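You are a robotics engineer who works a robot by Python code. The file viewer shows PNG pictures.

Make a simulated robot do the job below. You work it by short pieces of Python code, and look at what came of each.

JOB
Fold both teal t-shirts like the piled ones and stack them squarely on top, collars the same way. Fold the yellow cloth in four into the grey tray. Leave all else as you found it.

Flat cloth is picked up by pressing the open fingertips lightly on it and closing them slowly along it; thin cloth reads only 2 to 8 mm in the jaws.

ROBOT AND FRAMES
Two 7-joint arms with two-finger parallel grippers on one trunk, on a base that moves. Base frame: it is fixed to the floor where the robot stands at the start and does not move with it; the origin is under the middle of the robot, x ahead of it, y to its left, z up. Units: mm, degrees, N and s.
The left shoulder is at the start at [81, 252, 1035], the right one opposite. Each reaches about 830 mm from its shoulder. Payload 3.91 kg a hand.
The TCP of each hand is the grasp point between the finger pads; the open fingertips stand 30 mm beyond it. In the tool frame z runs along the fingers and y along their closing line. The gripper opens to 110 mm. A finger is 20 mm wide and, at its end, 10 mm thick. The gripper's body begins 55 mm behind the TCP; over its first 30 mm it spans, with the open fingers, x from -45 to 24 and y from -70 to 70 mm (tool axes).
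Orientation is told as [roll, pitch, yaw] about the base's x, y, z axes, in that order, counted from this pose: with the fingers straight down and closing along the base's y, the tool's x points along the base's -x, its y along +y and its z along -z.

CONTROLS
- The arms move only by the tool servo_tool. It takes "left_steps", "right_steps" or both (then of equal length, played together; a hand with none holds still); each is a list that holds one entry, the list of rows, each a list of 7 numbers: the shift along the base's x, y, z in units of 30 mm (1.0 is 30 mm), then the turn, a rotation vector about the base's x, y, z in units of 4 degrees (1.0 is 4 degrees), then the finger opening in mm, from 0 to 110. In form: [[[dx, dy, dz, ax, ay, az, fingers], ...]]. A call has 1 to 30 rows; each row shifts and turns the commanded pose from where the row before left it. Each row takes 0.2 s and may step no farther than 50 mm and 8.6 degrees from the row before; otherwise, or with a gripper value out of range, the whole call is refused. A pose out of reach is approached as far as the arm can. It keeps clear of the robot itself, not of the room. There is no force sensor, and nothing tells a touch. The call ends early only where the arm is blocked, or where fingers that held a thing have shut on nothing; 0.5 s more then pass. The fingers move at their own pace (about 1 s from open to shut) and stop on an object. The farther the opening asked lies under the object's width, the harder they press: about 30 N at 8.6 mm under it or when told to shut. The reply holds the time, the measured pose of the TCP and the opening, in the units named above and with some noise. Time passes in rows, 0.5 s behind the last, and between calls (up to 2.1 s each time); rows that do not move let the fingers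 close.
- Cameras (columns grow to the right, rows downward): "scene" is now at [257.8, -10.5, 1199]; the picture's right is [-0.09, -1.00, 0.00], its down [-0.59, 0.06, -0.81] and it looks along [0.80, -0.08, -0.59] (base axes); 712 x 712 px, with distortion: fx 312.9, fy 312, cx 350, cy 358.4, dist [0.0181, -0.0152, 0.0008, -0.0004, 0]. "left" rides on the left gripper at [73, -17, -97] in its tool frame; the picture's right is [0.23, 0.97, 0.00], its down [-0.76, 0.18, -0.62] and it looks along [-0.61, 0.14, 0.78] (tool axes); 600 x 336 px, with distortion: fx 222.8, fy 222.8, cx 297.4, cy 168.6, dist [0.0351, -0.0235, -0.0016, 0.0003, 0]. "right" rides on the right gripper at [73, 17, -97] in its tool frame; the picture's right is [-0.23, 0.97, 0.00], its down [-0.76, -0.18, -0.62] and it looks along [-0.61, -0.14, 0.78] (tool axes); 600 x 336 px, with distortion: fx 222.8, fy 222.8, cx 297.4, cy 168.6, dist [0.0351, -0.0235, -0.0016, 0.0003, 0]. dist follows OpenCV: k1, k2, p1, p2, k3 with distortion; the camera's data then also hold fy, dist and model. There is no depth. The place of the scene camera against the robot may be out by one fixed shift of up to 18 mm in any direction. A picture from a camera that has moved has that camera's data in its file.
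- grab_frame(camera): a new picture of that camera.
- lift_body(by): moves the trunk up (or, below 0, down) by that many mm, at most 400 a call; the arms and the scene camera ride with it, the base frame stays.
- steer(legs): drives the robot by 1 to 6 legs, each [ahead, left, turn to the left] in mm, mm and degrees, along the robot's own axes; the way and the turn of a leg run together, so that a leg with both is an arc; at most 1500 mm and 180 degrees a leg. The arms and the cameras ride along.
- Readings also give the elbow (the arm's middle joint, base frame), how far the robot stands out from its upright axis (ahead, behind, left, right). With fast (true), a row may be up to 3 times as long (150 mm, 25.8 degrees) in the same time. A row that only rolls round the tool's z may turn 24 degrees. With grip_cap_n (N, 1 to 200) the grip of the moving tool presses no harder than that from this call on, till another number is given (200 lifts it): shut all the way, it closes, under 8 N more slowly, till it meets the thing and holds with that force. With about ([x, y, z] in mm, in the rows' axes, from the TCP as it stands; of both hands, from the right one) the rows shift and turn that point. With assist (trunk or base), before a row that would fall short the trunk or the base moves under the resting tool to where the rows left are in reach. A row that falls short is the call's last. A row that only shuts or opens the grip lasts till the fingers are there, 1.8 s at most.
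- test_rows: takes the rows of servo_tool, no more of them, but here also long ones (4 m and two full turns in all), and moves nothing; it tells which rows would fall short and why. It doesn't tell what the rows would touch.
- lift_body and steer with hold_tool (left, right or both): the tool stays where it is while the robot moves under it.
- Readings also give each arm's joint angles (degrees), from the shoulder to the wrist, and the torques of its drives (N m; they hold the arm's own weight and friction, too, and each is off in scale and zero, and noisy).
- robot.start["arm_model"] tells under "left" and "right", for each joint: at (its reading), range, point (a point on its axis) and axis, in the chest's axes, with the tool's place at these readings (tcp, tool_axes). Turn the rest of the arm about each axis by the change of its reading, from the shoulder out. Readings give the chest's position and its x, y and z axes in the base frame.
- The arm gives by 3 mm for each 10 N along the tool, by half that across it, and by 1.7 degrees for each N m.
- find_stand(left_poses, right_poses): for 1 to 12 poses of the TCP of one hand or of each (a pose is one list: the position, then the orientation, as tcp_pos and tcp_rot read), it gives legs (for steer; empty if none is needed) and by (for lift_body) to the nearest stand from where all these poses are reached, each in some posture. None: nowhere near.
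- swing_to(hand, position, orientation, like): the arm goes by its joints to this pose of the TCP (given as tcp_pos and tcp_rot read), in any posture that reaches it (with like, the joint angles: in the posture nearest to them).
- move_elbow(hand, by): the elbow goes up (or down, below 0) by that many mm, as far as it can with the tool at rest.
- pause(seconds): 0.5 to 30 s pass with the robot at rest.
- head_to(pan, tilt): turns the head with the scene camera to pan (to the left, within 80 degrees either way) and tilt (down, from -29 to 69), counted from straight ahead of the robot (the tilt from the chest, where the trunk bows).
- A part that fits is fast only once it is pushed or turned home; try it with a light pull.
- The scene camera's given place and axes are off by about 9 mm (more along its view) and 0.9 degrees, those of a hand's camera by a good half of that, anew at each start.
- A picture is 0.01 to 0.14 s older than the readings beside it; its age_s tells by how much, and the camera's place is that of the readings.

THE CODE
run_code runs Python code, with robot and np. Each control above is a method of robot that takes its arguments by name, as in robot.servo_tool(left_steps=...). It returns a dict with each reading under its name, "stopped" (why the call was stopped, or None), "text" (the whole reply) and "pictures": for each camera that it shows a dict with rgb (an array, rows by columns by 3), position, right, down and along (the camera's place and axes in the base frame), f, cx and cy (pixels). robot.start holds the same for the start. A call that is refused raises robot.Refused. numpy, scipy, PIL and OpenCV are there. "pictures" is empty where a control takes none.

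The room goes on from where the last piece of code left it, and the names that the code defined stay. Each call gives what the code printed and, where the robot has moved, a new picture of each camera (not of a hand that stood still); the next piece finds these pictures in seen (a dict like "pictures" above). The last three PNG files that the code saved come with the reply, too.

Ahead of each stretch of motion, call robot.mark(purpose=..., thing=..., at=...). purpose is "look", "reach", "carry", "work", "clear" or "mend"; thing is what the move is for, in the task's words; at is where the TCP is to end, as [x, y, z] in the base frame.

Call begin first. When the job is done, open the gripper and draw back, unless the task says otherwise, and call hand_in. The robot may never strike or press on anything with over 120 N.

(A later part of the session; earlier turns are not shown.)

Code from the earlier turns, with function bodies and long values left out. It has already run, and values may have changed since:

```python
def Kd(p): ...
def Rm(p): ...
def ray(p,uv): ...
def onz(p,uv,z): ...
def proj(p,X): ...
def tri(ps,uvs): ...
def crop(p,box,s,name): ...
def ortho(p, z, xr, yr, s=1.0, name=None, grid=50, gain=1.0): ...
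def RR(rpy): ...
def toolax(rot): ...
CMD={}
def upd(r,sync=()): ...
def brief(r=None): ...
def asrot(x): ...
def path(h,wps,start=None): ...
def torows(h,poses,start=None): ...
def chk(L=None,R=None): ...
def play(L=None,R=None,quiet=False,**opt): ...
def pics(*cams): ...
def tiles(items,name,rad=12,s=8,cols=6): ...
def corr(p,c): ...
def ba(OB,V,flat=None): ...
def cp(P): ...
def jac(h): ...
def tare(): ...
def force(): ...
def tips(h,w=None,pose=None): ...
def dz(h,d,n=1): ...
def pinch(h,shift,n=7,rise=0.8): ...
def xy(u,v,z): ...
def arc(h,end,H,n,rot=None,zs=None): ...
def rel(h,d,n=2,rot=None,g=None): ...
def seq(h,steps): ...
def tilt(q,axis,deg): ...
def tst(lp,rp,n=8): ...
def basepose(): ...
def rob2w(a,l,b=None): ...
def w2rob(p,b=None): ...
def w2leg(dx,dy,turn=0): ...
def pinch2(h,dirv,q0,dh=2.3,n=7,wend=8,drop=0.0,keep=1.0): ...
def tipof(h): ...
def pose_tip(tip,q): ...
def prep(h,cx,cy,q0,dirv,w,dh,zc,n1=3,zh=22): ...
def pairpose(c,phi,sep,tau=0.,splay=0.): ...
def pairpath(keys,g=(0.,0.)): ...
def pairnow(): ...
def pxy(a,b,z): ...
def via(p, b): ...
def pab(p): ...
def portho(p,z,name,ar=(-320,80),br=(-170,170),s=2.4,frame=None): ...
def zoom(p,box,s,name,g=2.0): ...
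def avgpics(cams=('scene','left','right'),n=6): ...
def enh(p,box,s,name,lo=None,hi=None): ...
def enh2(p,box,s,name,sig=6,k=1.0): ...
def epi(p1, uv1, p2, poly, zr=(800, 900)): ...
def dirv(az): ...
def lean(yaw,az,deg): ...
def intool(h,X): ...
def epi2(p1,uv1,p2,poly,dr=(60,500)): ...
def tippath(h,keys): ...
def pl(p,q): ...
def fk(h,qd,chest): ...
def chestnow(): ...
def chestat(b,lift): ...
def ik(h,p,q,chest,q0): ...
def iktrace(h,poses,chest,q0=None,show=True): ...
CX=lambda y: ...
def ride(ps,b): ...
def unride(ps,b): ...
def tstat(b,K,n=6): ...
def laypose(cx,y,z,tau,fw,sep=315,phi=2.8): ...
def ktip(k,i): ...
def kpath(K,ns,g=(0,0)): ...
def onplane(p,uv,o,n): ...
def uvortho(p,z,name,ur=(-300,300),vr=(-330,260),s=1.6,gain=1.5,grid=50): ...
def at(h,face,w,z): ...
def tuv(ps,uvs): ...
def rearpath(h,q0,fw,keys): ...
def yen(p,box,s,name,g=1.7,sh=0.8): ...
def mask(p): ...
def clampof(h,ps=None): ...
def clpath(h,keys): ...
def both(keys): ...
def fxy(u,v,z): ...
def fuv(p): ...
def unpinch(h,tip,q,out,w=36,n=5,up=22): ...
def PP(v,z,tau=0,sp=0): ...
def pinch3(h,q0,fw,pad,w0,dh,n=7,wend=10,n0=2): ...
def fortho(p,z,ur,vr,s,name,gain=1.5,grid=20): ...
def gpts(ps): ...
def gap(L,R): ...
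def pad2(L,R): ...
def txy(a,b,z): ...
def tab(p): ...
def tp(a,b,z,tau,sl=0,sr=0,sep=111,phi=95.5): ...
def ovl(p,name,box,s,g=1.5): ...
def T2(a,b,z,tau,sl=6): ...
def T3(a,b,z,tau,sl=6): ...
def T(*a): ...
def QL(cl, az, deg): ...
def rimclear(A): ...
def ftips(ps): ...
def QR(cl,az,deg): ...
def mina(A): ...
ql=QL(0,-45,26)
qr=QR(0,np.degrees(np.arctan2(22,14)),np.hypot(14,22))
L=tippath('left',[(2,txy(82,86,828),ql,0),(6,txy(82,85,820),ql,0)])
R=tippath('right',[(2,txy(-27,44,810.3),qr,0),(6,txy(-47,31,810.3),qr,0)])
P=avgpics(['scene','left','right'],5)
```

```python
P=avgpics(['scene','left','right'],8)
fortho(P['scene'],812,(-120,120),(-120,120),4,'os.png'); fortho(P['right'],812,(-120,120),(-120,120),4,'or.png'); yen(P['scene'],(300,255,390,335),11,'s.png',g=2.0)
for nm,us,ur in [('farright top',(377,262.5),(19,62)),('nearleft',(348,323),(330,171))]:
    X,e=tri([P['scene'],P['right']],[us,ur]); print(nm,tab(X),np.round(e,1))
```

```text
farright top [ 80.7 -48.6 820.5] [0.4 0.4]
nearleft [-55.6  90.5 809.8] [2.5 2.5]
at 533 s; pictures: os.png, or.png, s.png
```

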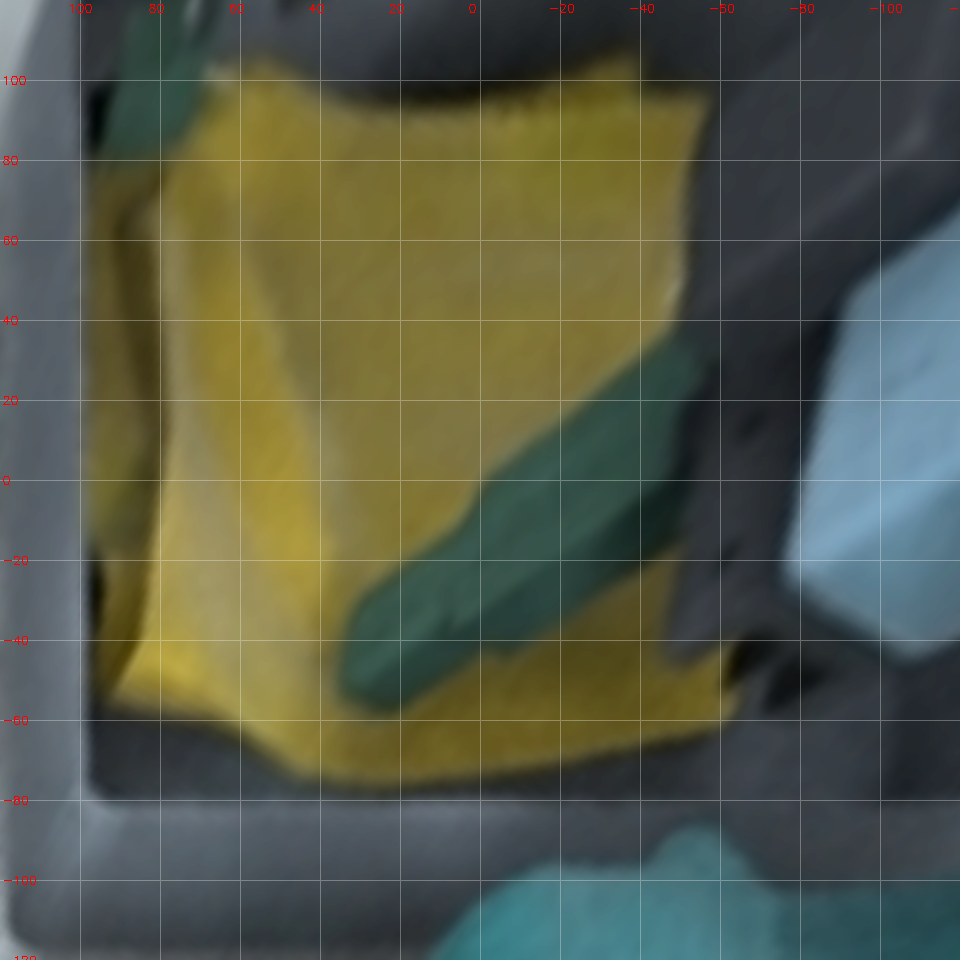

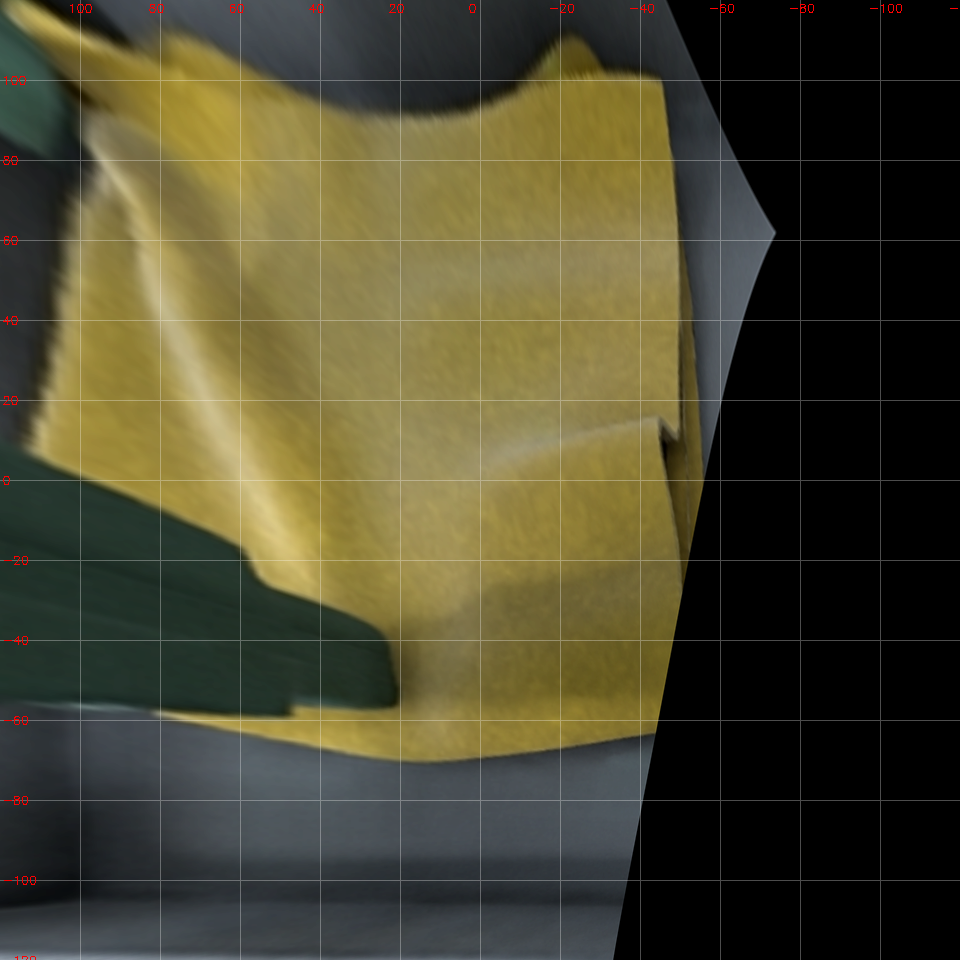

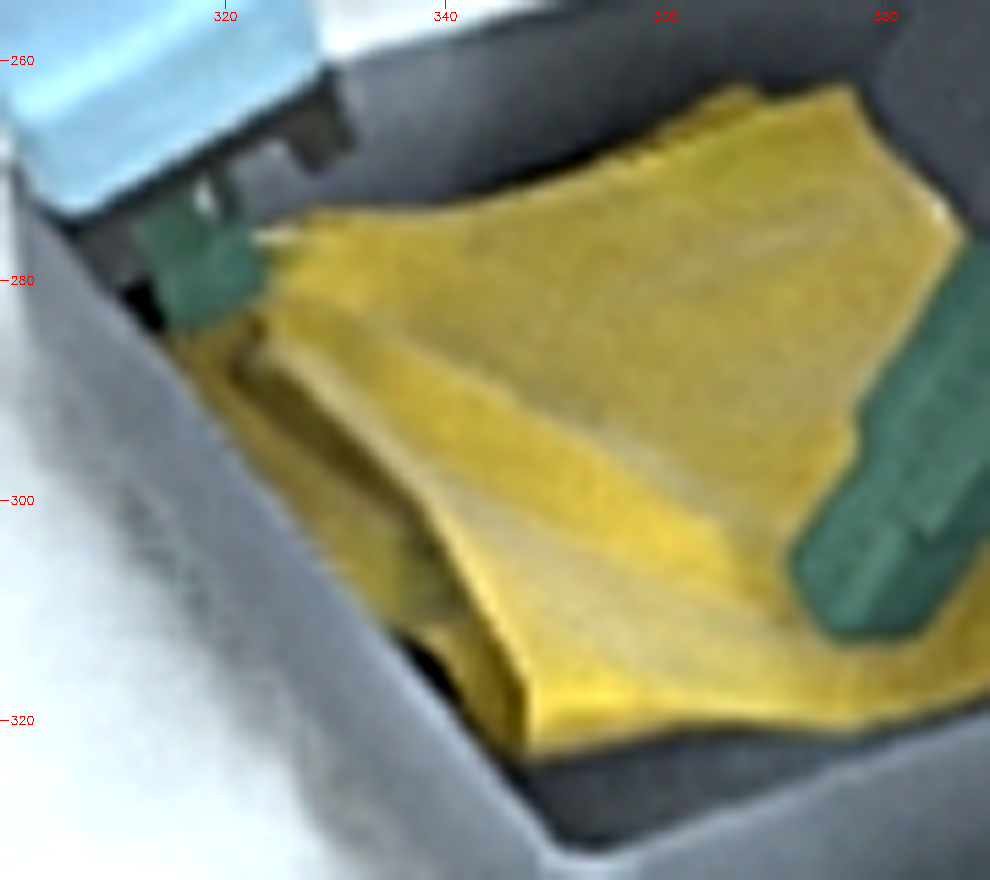

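```python
L=tippath('left',[(3,txy(80,87,816),ql,0),(2,txy(79,87,817),ql,12),(2,txy(77,87,818),ql,20),(3,txy(72,88,845),ql,22),(3,txy(60,84,880),ql,26)])
chk(L); print(gap(L,[CMD['right']]),rimclear(L))
robot.mark(purpose='clear',thing='yellow cloth',at=[float(x) for x in L[-1][0]])
r=play(L)
P=avgpics(['scene','left','right'],6)
yen(P['left'],(100,0,400,200),4,'l.png'); yen(P['scene'],(290,230,450,350),6,'s.png'); yen(P['right'],(0,0,380,240),3,'r.png')
```

```text
left 13 max step 13.8 max turn 0.0
every row is in reach
[36, 37, 37, 37, 36, 36, 35, 34, 31, 29, 31, 34, 37] [(6, 811), (5, 810), (4, 809), (4, 809), (4, 808), (4, 808), (4, 808), (7, 813), (9, 824), (12, 835), (16, 845), (24, 857), (35, 869)]
left [1032.7, -554.6, 907.2] [19.0, -18.1, -87.5] w 25.7 err [0.2 0.7 0.2] q [127.9, 4.9, -90.8, 43.2, 83.3, -68.6, -22.0] tq [22.26, -0.39, 5.98, -1.78, -0.15, 0.35, -0.29] el [793.0, -248.9, 1061.1]
right [935.3, -638.5, 837.6] [-14.7, -21.8, 98.2] w 0.0 err [ 0.  -0.1  0.4] q [115.3, 9.1, -73.9, 42.6, 94.7, -78.4, -87.5] tq [26.31, -1.23, 4.8, 2.67, 0.23, 0.07, 0.19] el [590.0, -735.0, 997.0]
t 536.5 base [314.1, -320.5, -22.3] chest [373.7, -346.7, 1048.1] out [790.0, 320.0, 320.0, 350.0]
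at 537 s; pictures: scene, left, l.png, s.png, r.png
```

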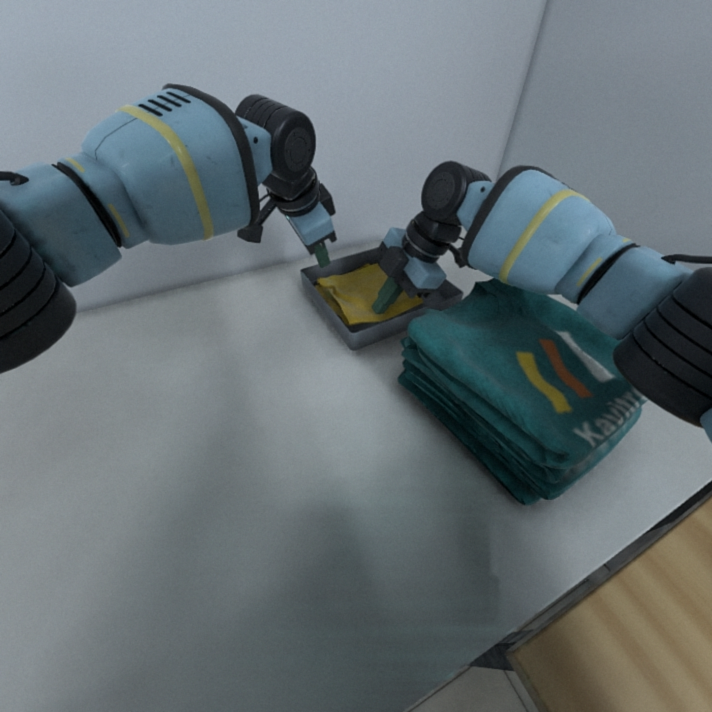

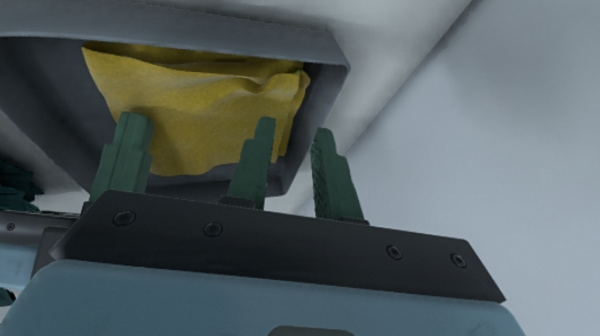

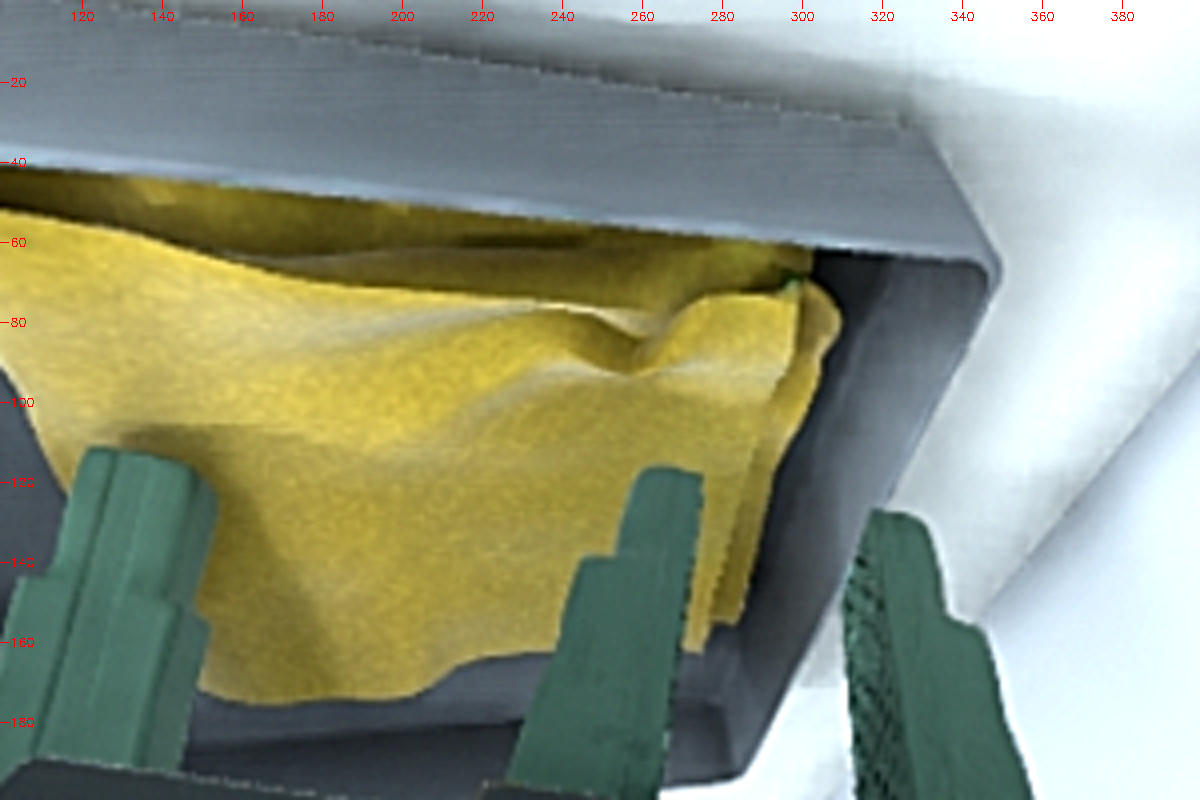

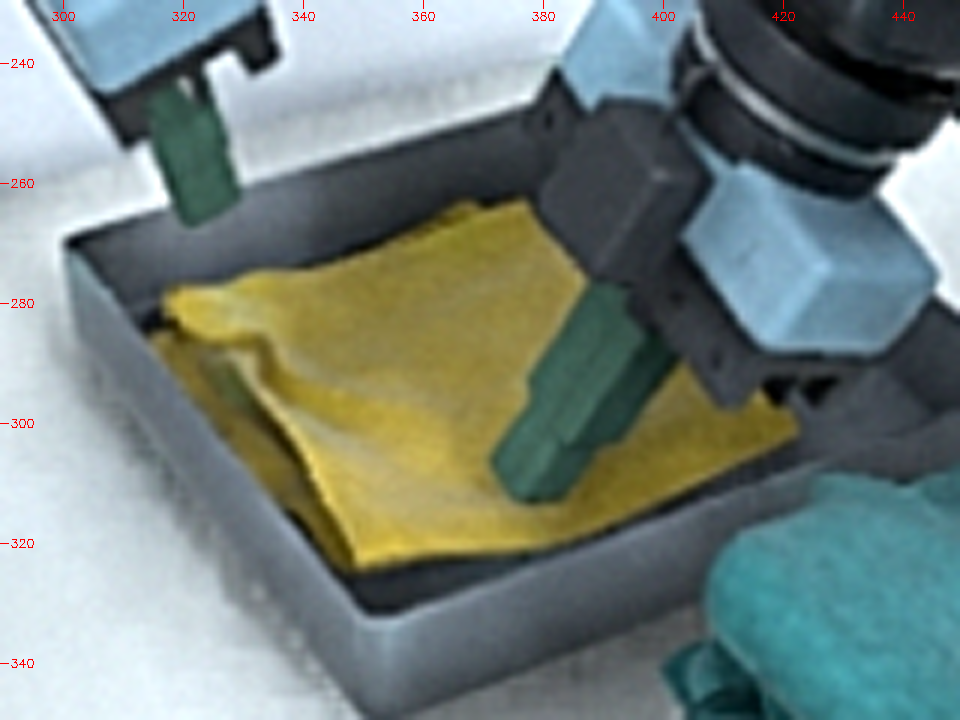

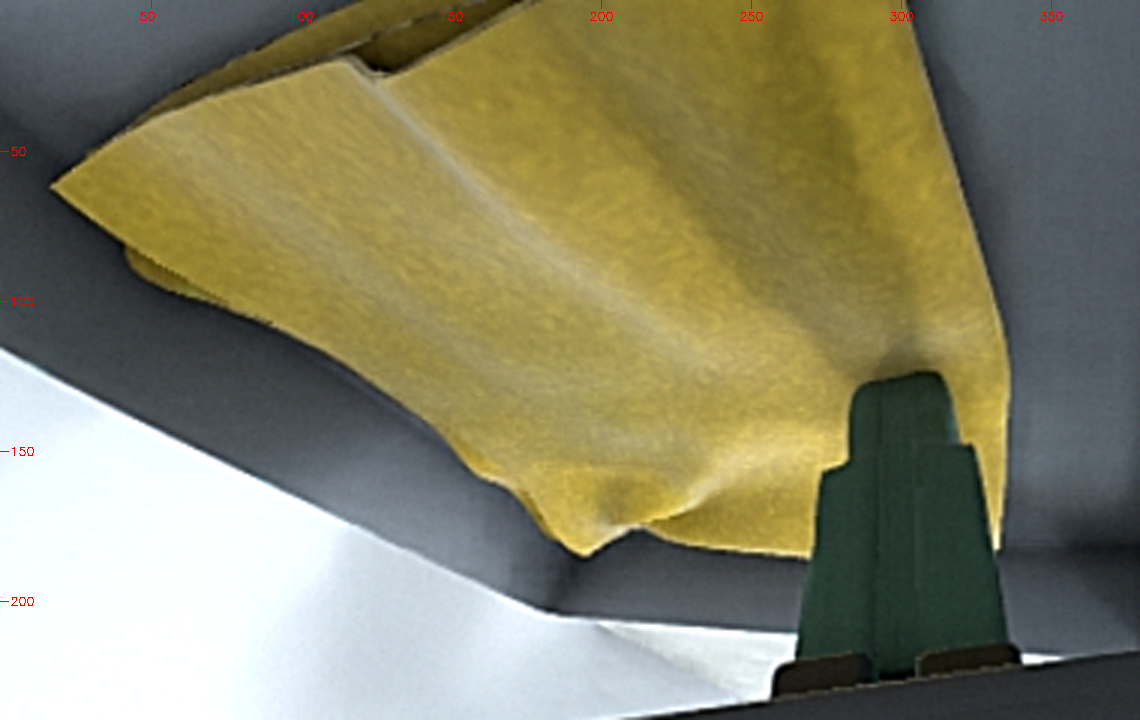

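```python
P=avgpics(['scene','left','right'],10)
yen(P['left'],(210,50,330,130),10,'l.png',g=2.0); yen(P['scene'],(305,262,365,312),18,'s.png',g=2.0); yen(P['right'],(140,130,280,200),8,'r.png',g=2.0)
for nm,ul,us,ur in [('corner',(297,71),(317,279),(194,185)),('ridge far',(295,94),(333,275),(160,157)),('kink',(258,83),(331,288),(213,175)),('farright',(275,162),(377,262.5),(17,62))]:
    X,e=tri([P['left'],P['scene'],P['right']],[ul,us,ur]); X2,e2=tri([P['left'],P['right']],[ul,ur]); print(nm,tab(X),np.round(e,1),tab(X2),np.round(e2,1))
```

```text
corner [ 76.8  91.2 825.6] [2.8 1.6 1.6] [ 76.5  91.1 824.7] [2.1 2.1]
ridge far [ 88.3  54.  814.2] [6.5 4.4 2.3] [ 88.7  55.8 812. ] [4.2 4.2]
kink [ 46.9  75.9 820.4] [0.2 0.8 1. ] [ 47.1  76.1 820.9] [0.6 0.6]
farright [ 83.9 -49.1 818.9] [1.3 1.6 0.5] [ 84.2 -48.3 818.3] [0.5 0.5]
at 537 s; pictures: l.png, s.png, r.png
```

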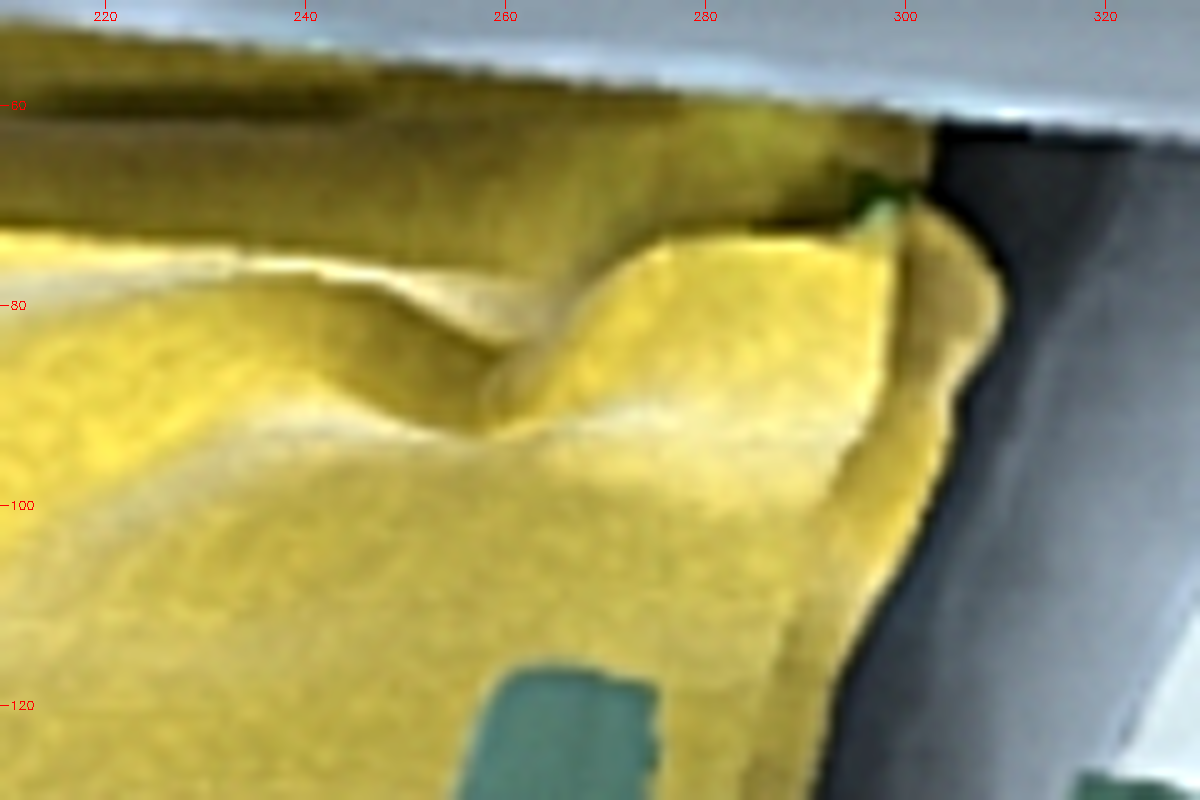

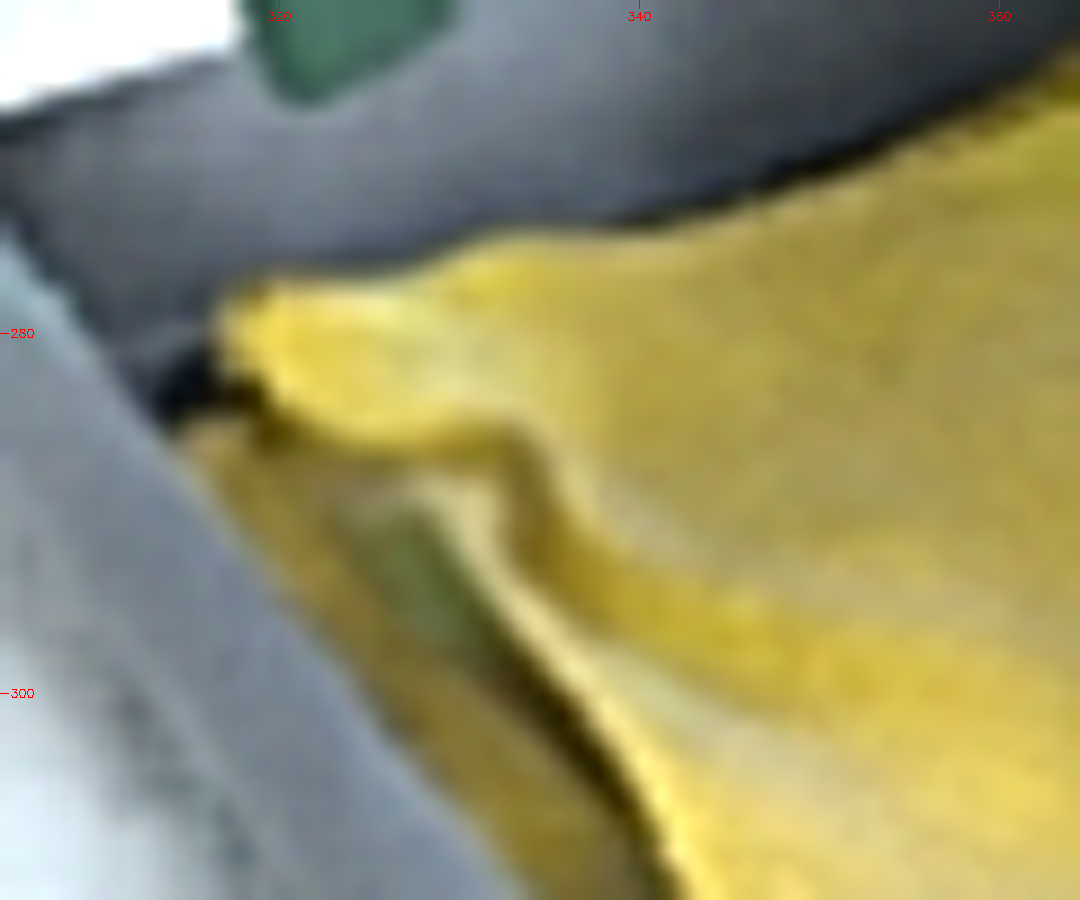

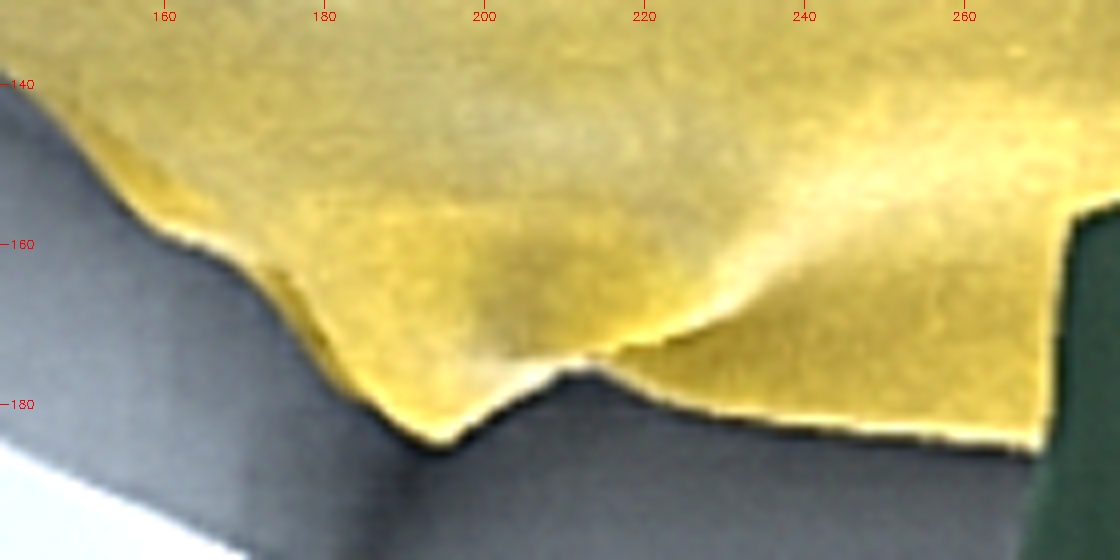

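```python
L=tippath('left',[(3,txy(36,68,848),ql,8),(3,txy(28,64,813.5),ql,0),(9,txy(86,78,813.5),ql,0),(2,txy(85,79,832),ql,0),(3,txy(62,82,880),ql,0)])
chk(L); print(gap(L,[CMD['right']]),rimclear(L))
```

```text
left 20 max step 21.9 max turn 0.0
every row is in reach
[27, 19, 13, 8, 8, 11, 11, 13, 16, 18, 21, 24, 26, 29, 30, 29, 25, 21, 27, 35] [(32, 860), (33, 850), (32, 840), (30, 826), (27, 813), (21, 807), (21, 807), (21, 807), (21, 807), (21, 807), (19, 807), (17, 807), (14, 807), (9, 807), (7, 807), (7, 813), (8, 825), (13, 838), (26, 854), (39, 873)]
at 537 s; pictures: scene
```

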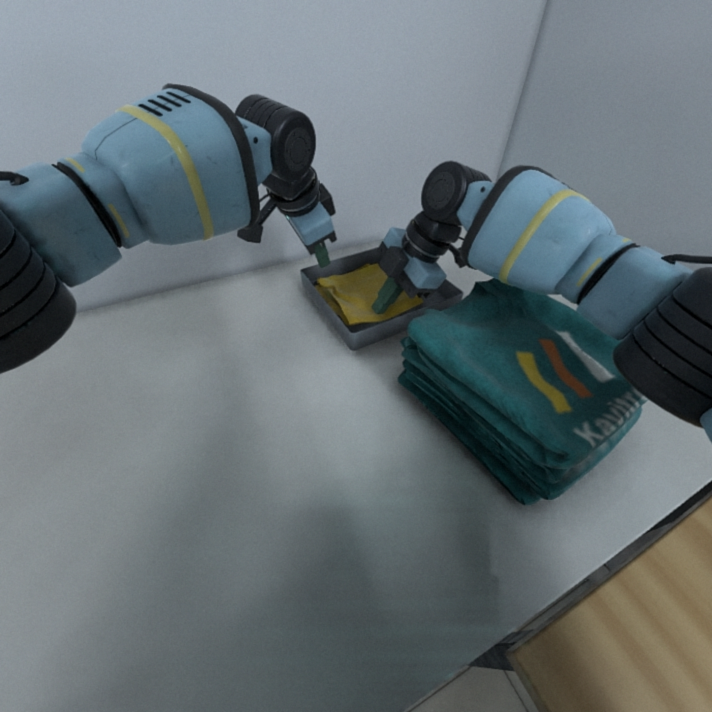

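```python
L=tippath('left',[(3,txy(42,76,848),ql,8),(3,txy(33,71,814),ql,0),(4,txy(53,74,814),ql,0)])
R=tippath('right',[(4,txy(-47,31,808.3),qr,0),(6,txy(-47,31,808.3),qr,0)])
chk(L,R); print(gap(L,R),rimclear(L))
robot.mark(purpose='work',thing='yellow cloth',at=[float(x) for x in L[-1][0]])
r=play(L,R)
P=avgpics(['scene','left','right'],6)
yen(P['left'],(100,60,400,220),4,'l.png'); yen(P['scene'],(290,230,450,350),6,'s.png'); yen(P['right'],(0,0,380,240),3,'r.png')
```

```text
left 10 max step 14.399999999999999 max turn 0.0
right 10 max step 0.6 max turn 0.0
every row is in reach
[31, 25, 20, 14, 16, 16, 16, 18, 19, 22] [(29, 860), (26, 850), (25, 840), (23, 827), (20, 813), (19, 807), (19, 807), (19, 807), (18, 807), (17, 807)]
left [1026.4, -565.7, 841.6] [19.0, -18.1, -87.6] w 0.0 err [-0.1  0.2  0.6] q [122.6, 3.3, -93.5, 42.5, 81.2, -62.8, -20.1] tq [22.65, 0.29, 5.02, -1.21, -0.31, 0.38, -0.19] el [790.0, -257.0, 1027.9]
right [935.1, -638.4, 837.4] [-14.8, -21.8, 98.3] w 0.0 err [-0.2  0.   2.2] q [115.3, 9.2, -73.9, 42.8, 94.7, -78.3, -87.4] tq [24.93, -1.59, 4.39, 2.22, 0.11, -0.07, 0.17] el [590.0, -735.1, 996.1]
t 539.0 base [314.1, -320.5, -22.3] chest [373.5, -346.7, 1047.7] out [780.0, 320.0, 320.0, 350.0]
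at 539 s; pictures: scene, left, l.png, s.png, r.png
```

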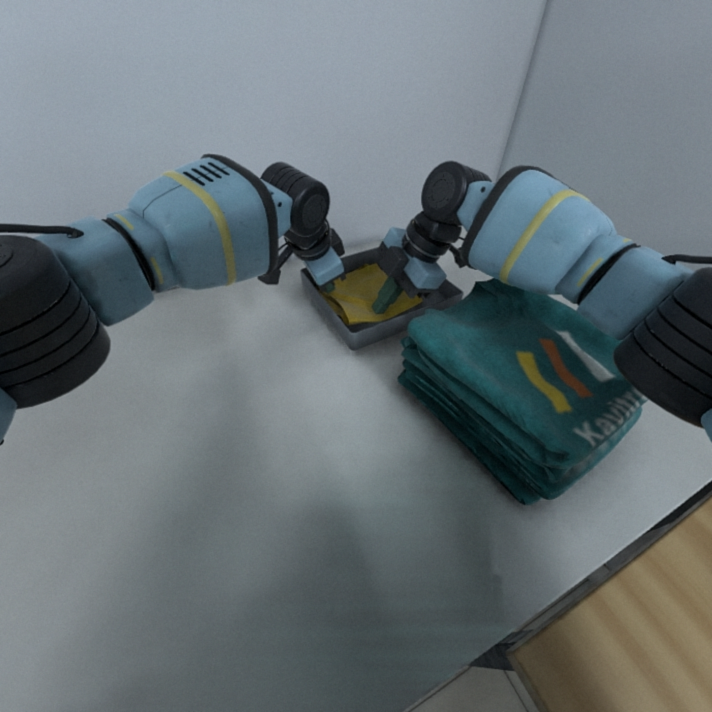

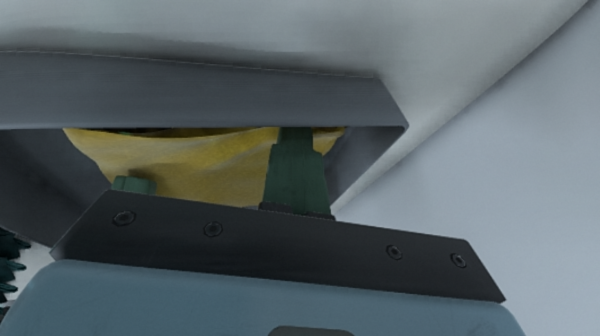

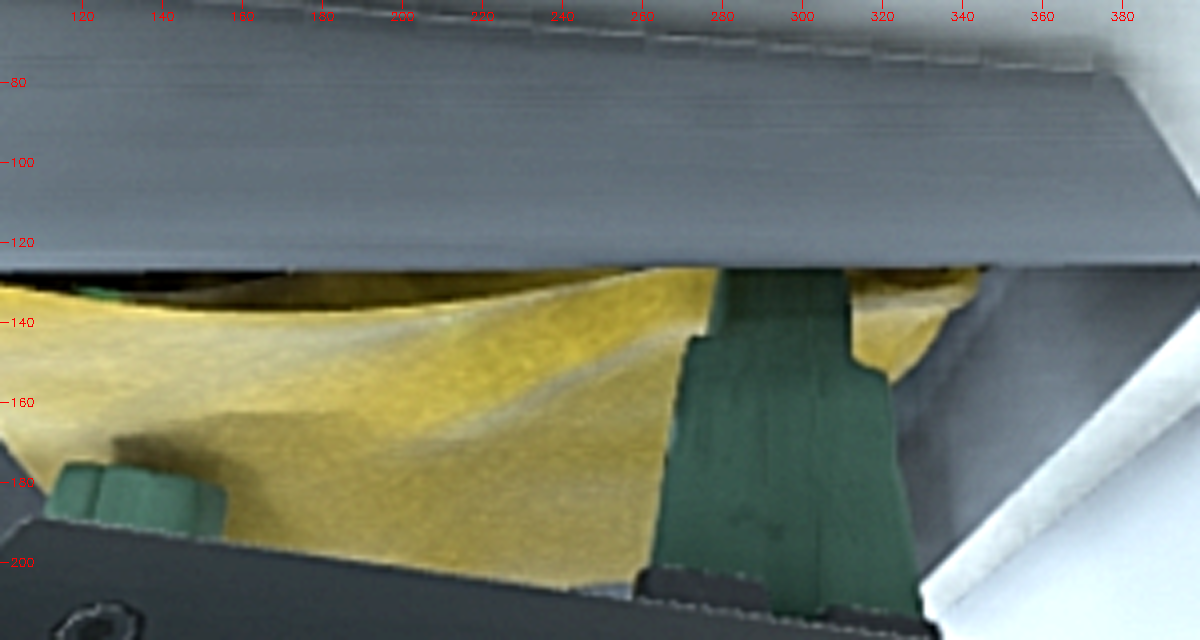

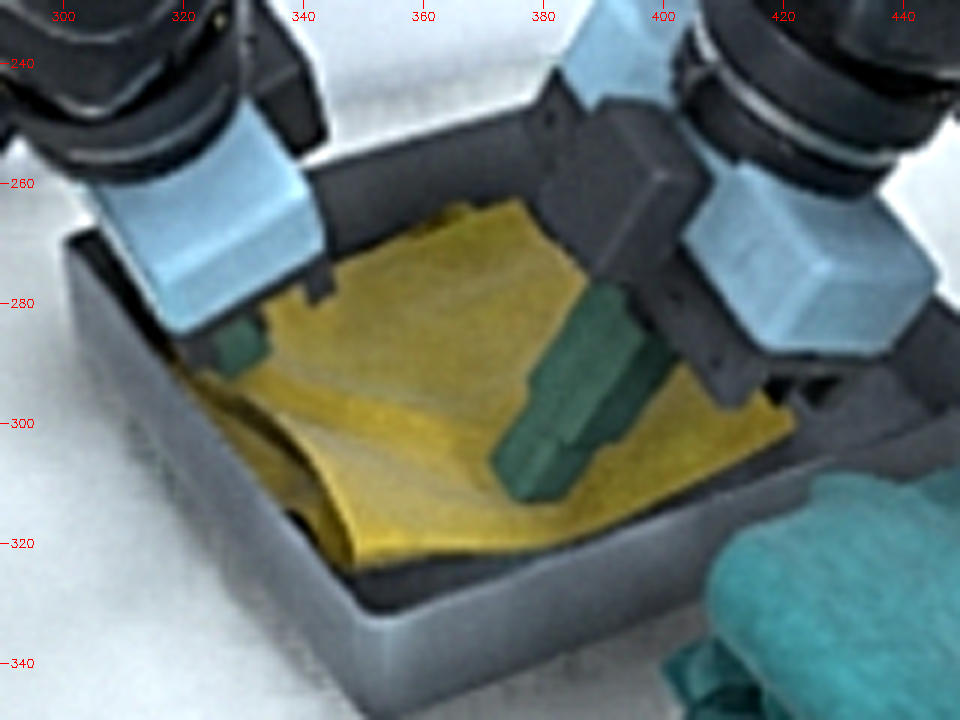

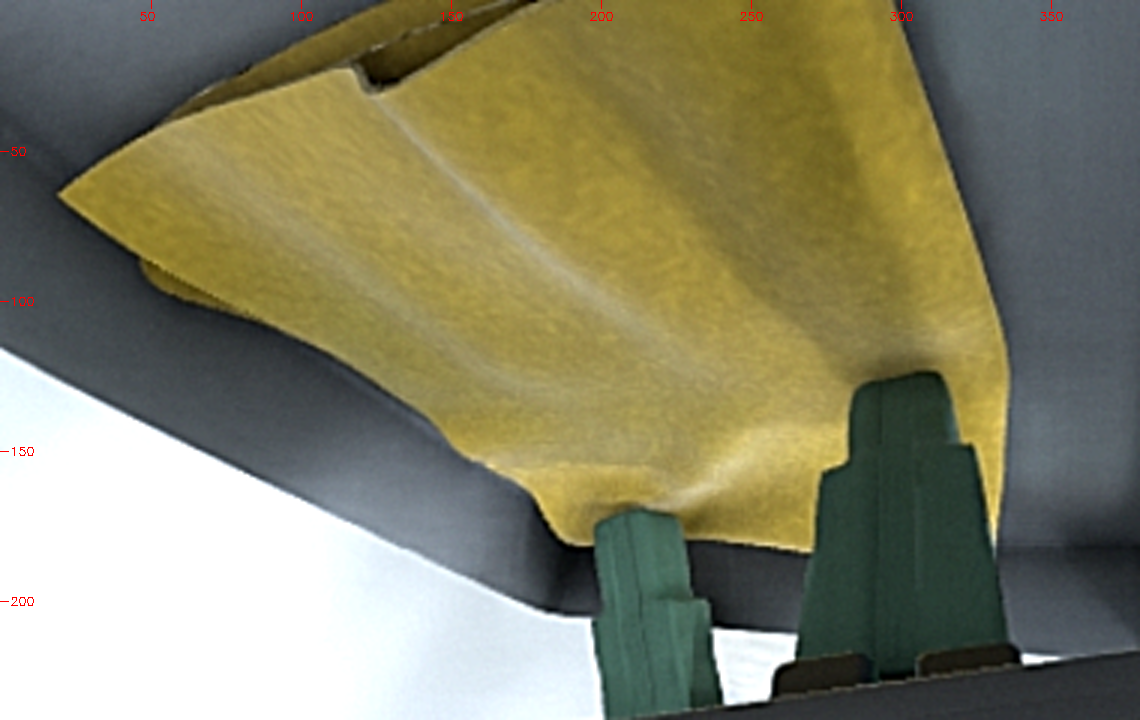

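```python
L=tippath('left',[(6,txy(85,81,814),ql,0),(2,txy(84,81,832),ql,0),(4,txy(50,84,890),QL(0,-40,24),30)])
R=tippath('right',[(8,txy(-47,31,808.3),qr,0),(2,txy(-47,29,828),qr,0),(5,txy(-35,-35,895),QR(0,15,19),70)])
chk(L,R); print(gap(L,R),rimclear(L),rimclear(R),mina(R))
robot.mark(purpose='work',thing='yellow cloth',at=[float(x) for x in L[5][0]])
L=L+[L[-1]]*3
r=play(L[:6],R[:6],quiet=True)
if not r['stopped']:
    robot.mark(purpose='clear',thing='yellow cloth',at=[float(x) for x in R[-1][0]])
    r=play(L[6:],R[6:])
P=avgpics(['scene','left','right'],8)
yen(P['left'],(100,0,400,200),4,'l.png'); yen(P['scene'],(290,230,450,350),6,'s.png'); yen(P['right'],(150,20,420,230),4,'r.png')
```

```text
left 12 max step 21.599999999999998 max turn 0.72
right 15 max step 24.0 max turn 3.52
Traceback (most recent call last):
  File "code301", line 3, in <module>
    chk(L,R); print(gap(L,R),rimclear(L),rimclear(R),mina(R))
    ~~~^^^^^
  File "code8", line 47, in chk
    print(robot.test_rows(**kw)['text'])
          ~~~~~~~~~~~~~~~^^^^^^
Refused: give rows for one hand, or as many for the one as for the other
at 539 s; pictures: none, as the robot has not moved
```

```python
L=tippath('left',[(6,txy(85,81,814),ql,0),(2,txy(84,81,832),ql,0),(7,txy(45,86,895),QL(0,-40,24),50)])
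R=tippath('right',[(8,txy(-47,31,808.3),qr,0),(2,txy(-47,29,828),qr,0),(5,txy(-35,-35,895),QR(0,15,19),70)])
chk(L,R); G=gap(L,R); print(G,rimclear(L),rimclear(R),mina(R))
assert min(G)>=14 and mina(R)>-155
robot.mark(purpose='work',thing='yellow cloth',at=[float(x) for x in L[5][0]])
r=play(L[:6],R[:6],quiet=True)
if not r['stopped']:
    robot.mark(purpose='clear',thing='yellow cloth',at=[float(x) for x in R[-1][0]])
    r=play(L[6:],R[6:])
P=avgpics(['scene','left','right'],8)
yen(P['left'],(100,0,400,200),4,'l.png'); yen(P['scene'],(290,230,450,350),6,'s.png'); yen(P['right'],(150,20,420,230),4,'r.png')
```

```text
left 15 max step 12.9 max turn 0.44
right 15 max step 24.0 max turn 3.52
every row is in reach
[24, 28, 29, 31, 32, 32, 29, 27, 26, 29, 26, 30, 37, 49, 63] [(15, 807), (13, 807), (12, 807), (11, 807), (9, 807), (8, 807), (8, 814), (9, 825), (8, 833), (15, 841), (22, 849), (26, 857), (31, 865), (38, 873), (44, 881)] [(22, 802), (22, 802), (22, 802), (22, 802), (22, 802), (22, 802), (22, 802), (22, 802), (30, 809), (41, 822), (37, 832), (35, 842), (34, 854), (38, 866), (47, 879)] -150.1
left [1017.7, -555.1, 922.9] [18.9, -15.3, -87.3] w 50.0 err [0.2 1.1 0.5] q [130.6, 4.6, -92.3, 45.9, 84.1, -72.4, -19.5] tq [22.34, -0.44, 6.39, -2.37, -0.04, 0.18, -0.21] el [791.0, -248.8, 1074.1]
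right [950.6, -694.6, 923.9] [-18.2, -5.0, 96.5] w 69.7 err [0.2 0.  0.5] q [125.6, 10.0, -77.0, 42.7, 85.1, -81.8, -85.9] tq [27.82, -0.91, 5.23, 2.32, 0.06, 0.35, 0.22] el [589.8, -740.2, 1053.1]
t 542.8 base [314.1, -320.5, -22.3] chest [373.9, -346.9, 1047.0] out [780.0, 320.0, 320.0, 360.0]
at 543 s; pictures: scene, right, left, l.png, s.png, r.png
```

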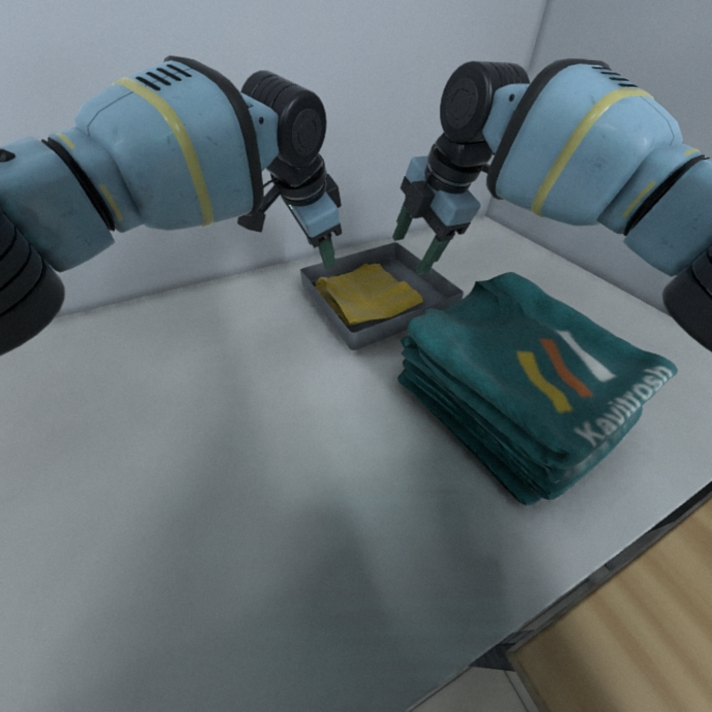

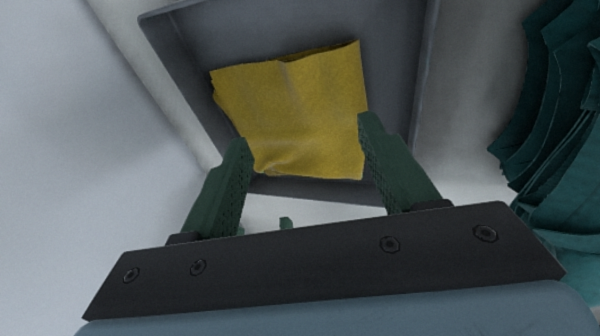

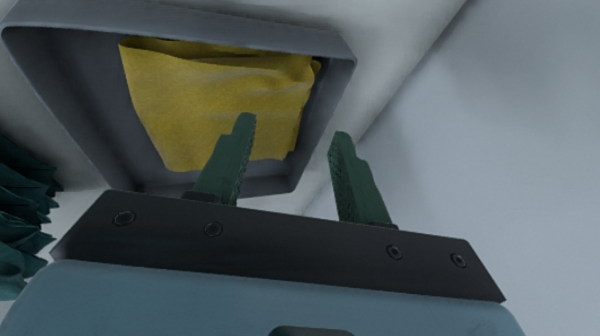

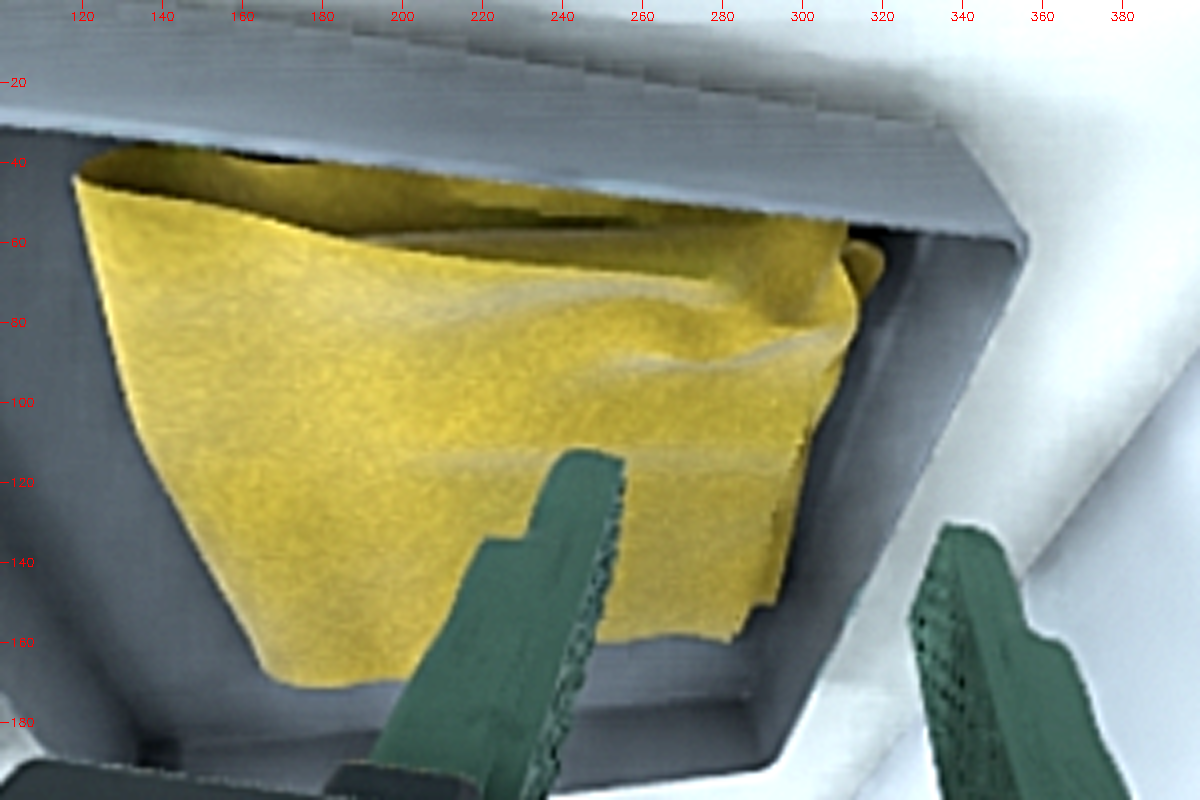

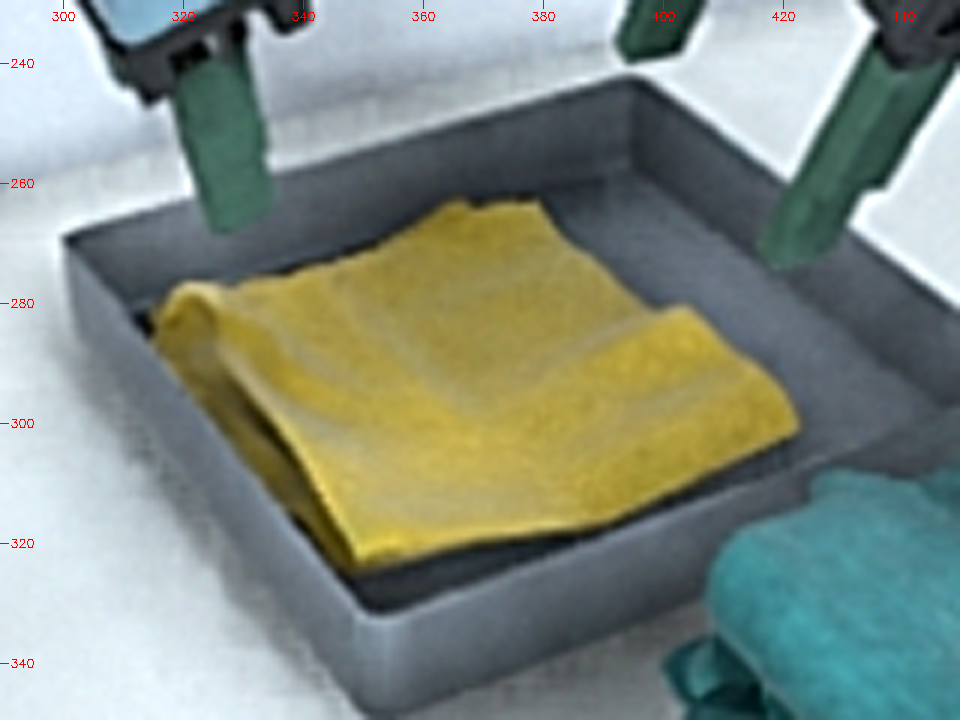

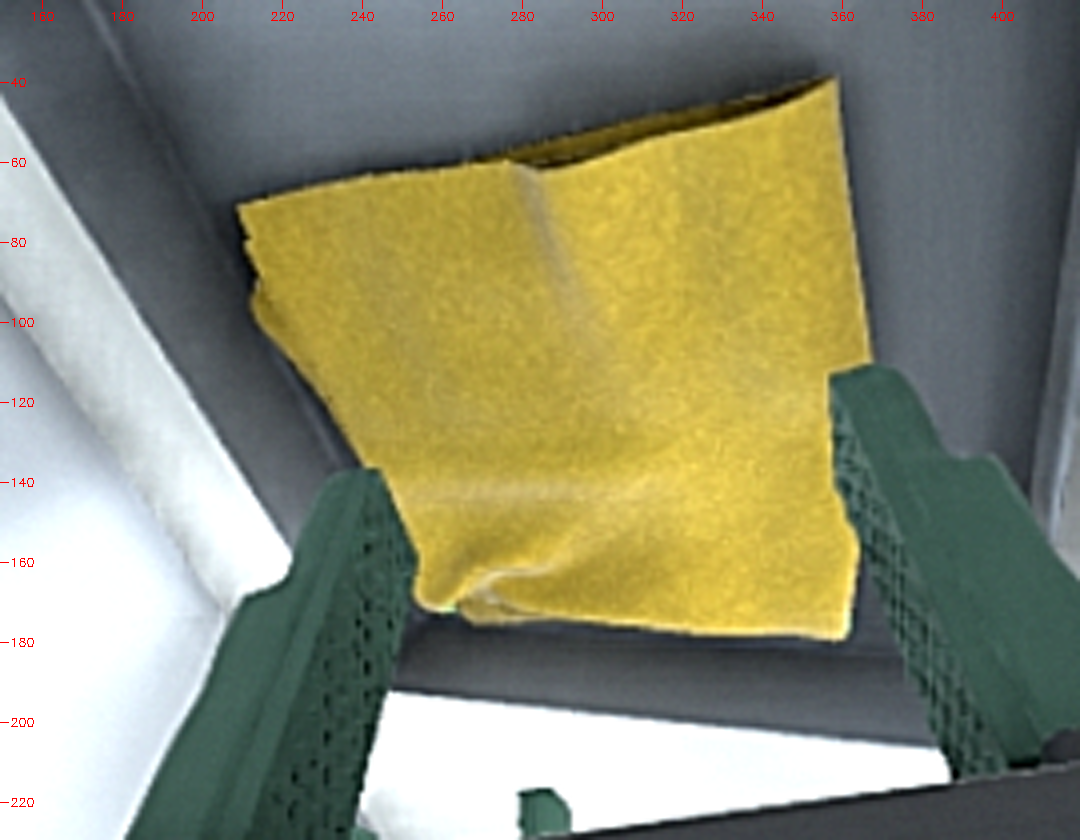

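```python
for nm,ul,us,ur in [('far-right',(283,160),(379,263),(209,71)),('near-left',(118,44),(349,323),(361,179)),('near-right',(168,170),(423,300),(358,39)),('far-left hump',(313,80),(321,276.5),(258,171))]:
    X,e=tri([P['left'],P['scene'],P['right']],[ul,us,ur]); print(nm,tab(X),np.round(e,1))
fortho(P['right'],814,(-120,120),(-120,120),4,'or.png'); fortho(P['left'],814,(-120,120),(-120,120),4,'ol.png')
print(robot.start['left_tcp_pos'],robot.start['left_tcp_rot'],robot.start['right_tcp_pos'],robot.start['right_tcp_rot'])
```

```text
far-right [ 84.4 -54.4 816. ] [1.1 1.2 0.9]
near-left [-59.5  92.5 818.1] [1.  1.4 1. ]
near-right [-61.3 -61.8 813.4] [3.6 2.5 2.3]
far-left hump [ 80.7  81.8 826. ] [2.2 1.  2.5]
[428.8, 196.8, 967.6] [-0.1, -0.1, 0.1] [411.9, -124.9, 970.4] [0.1, 0.1, -0.1]
at 543 s; pictures: or.png, ol.png
```

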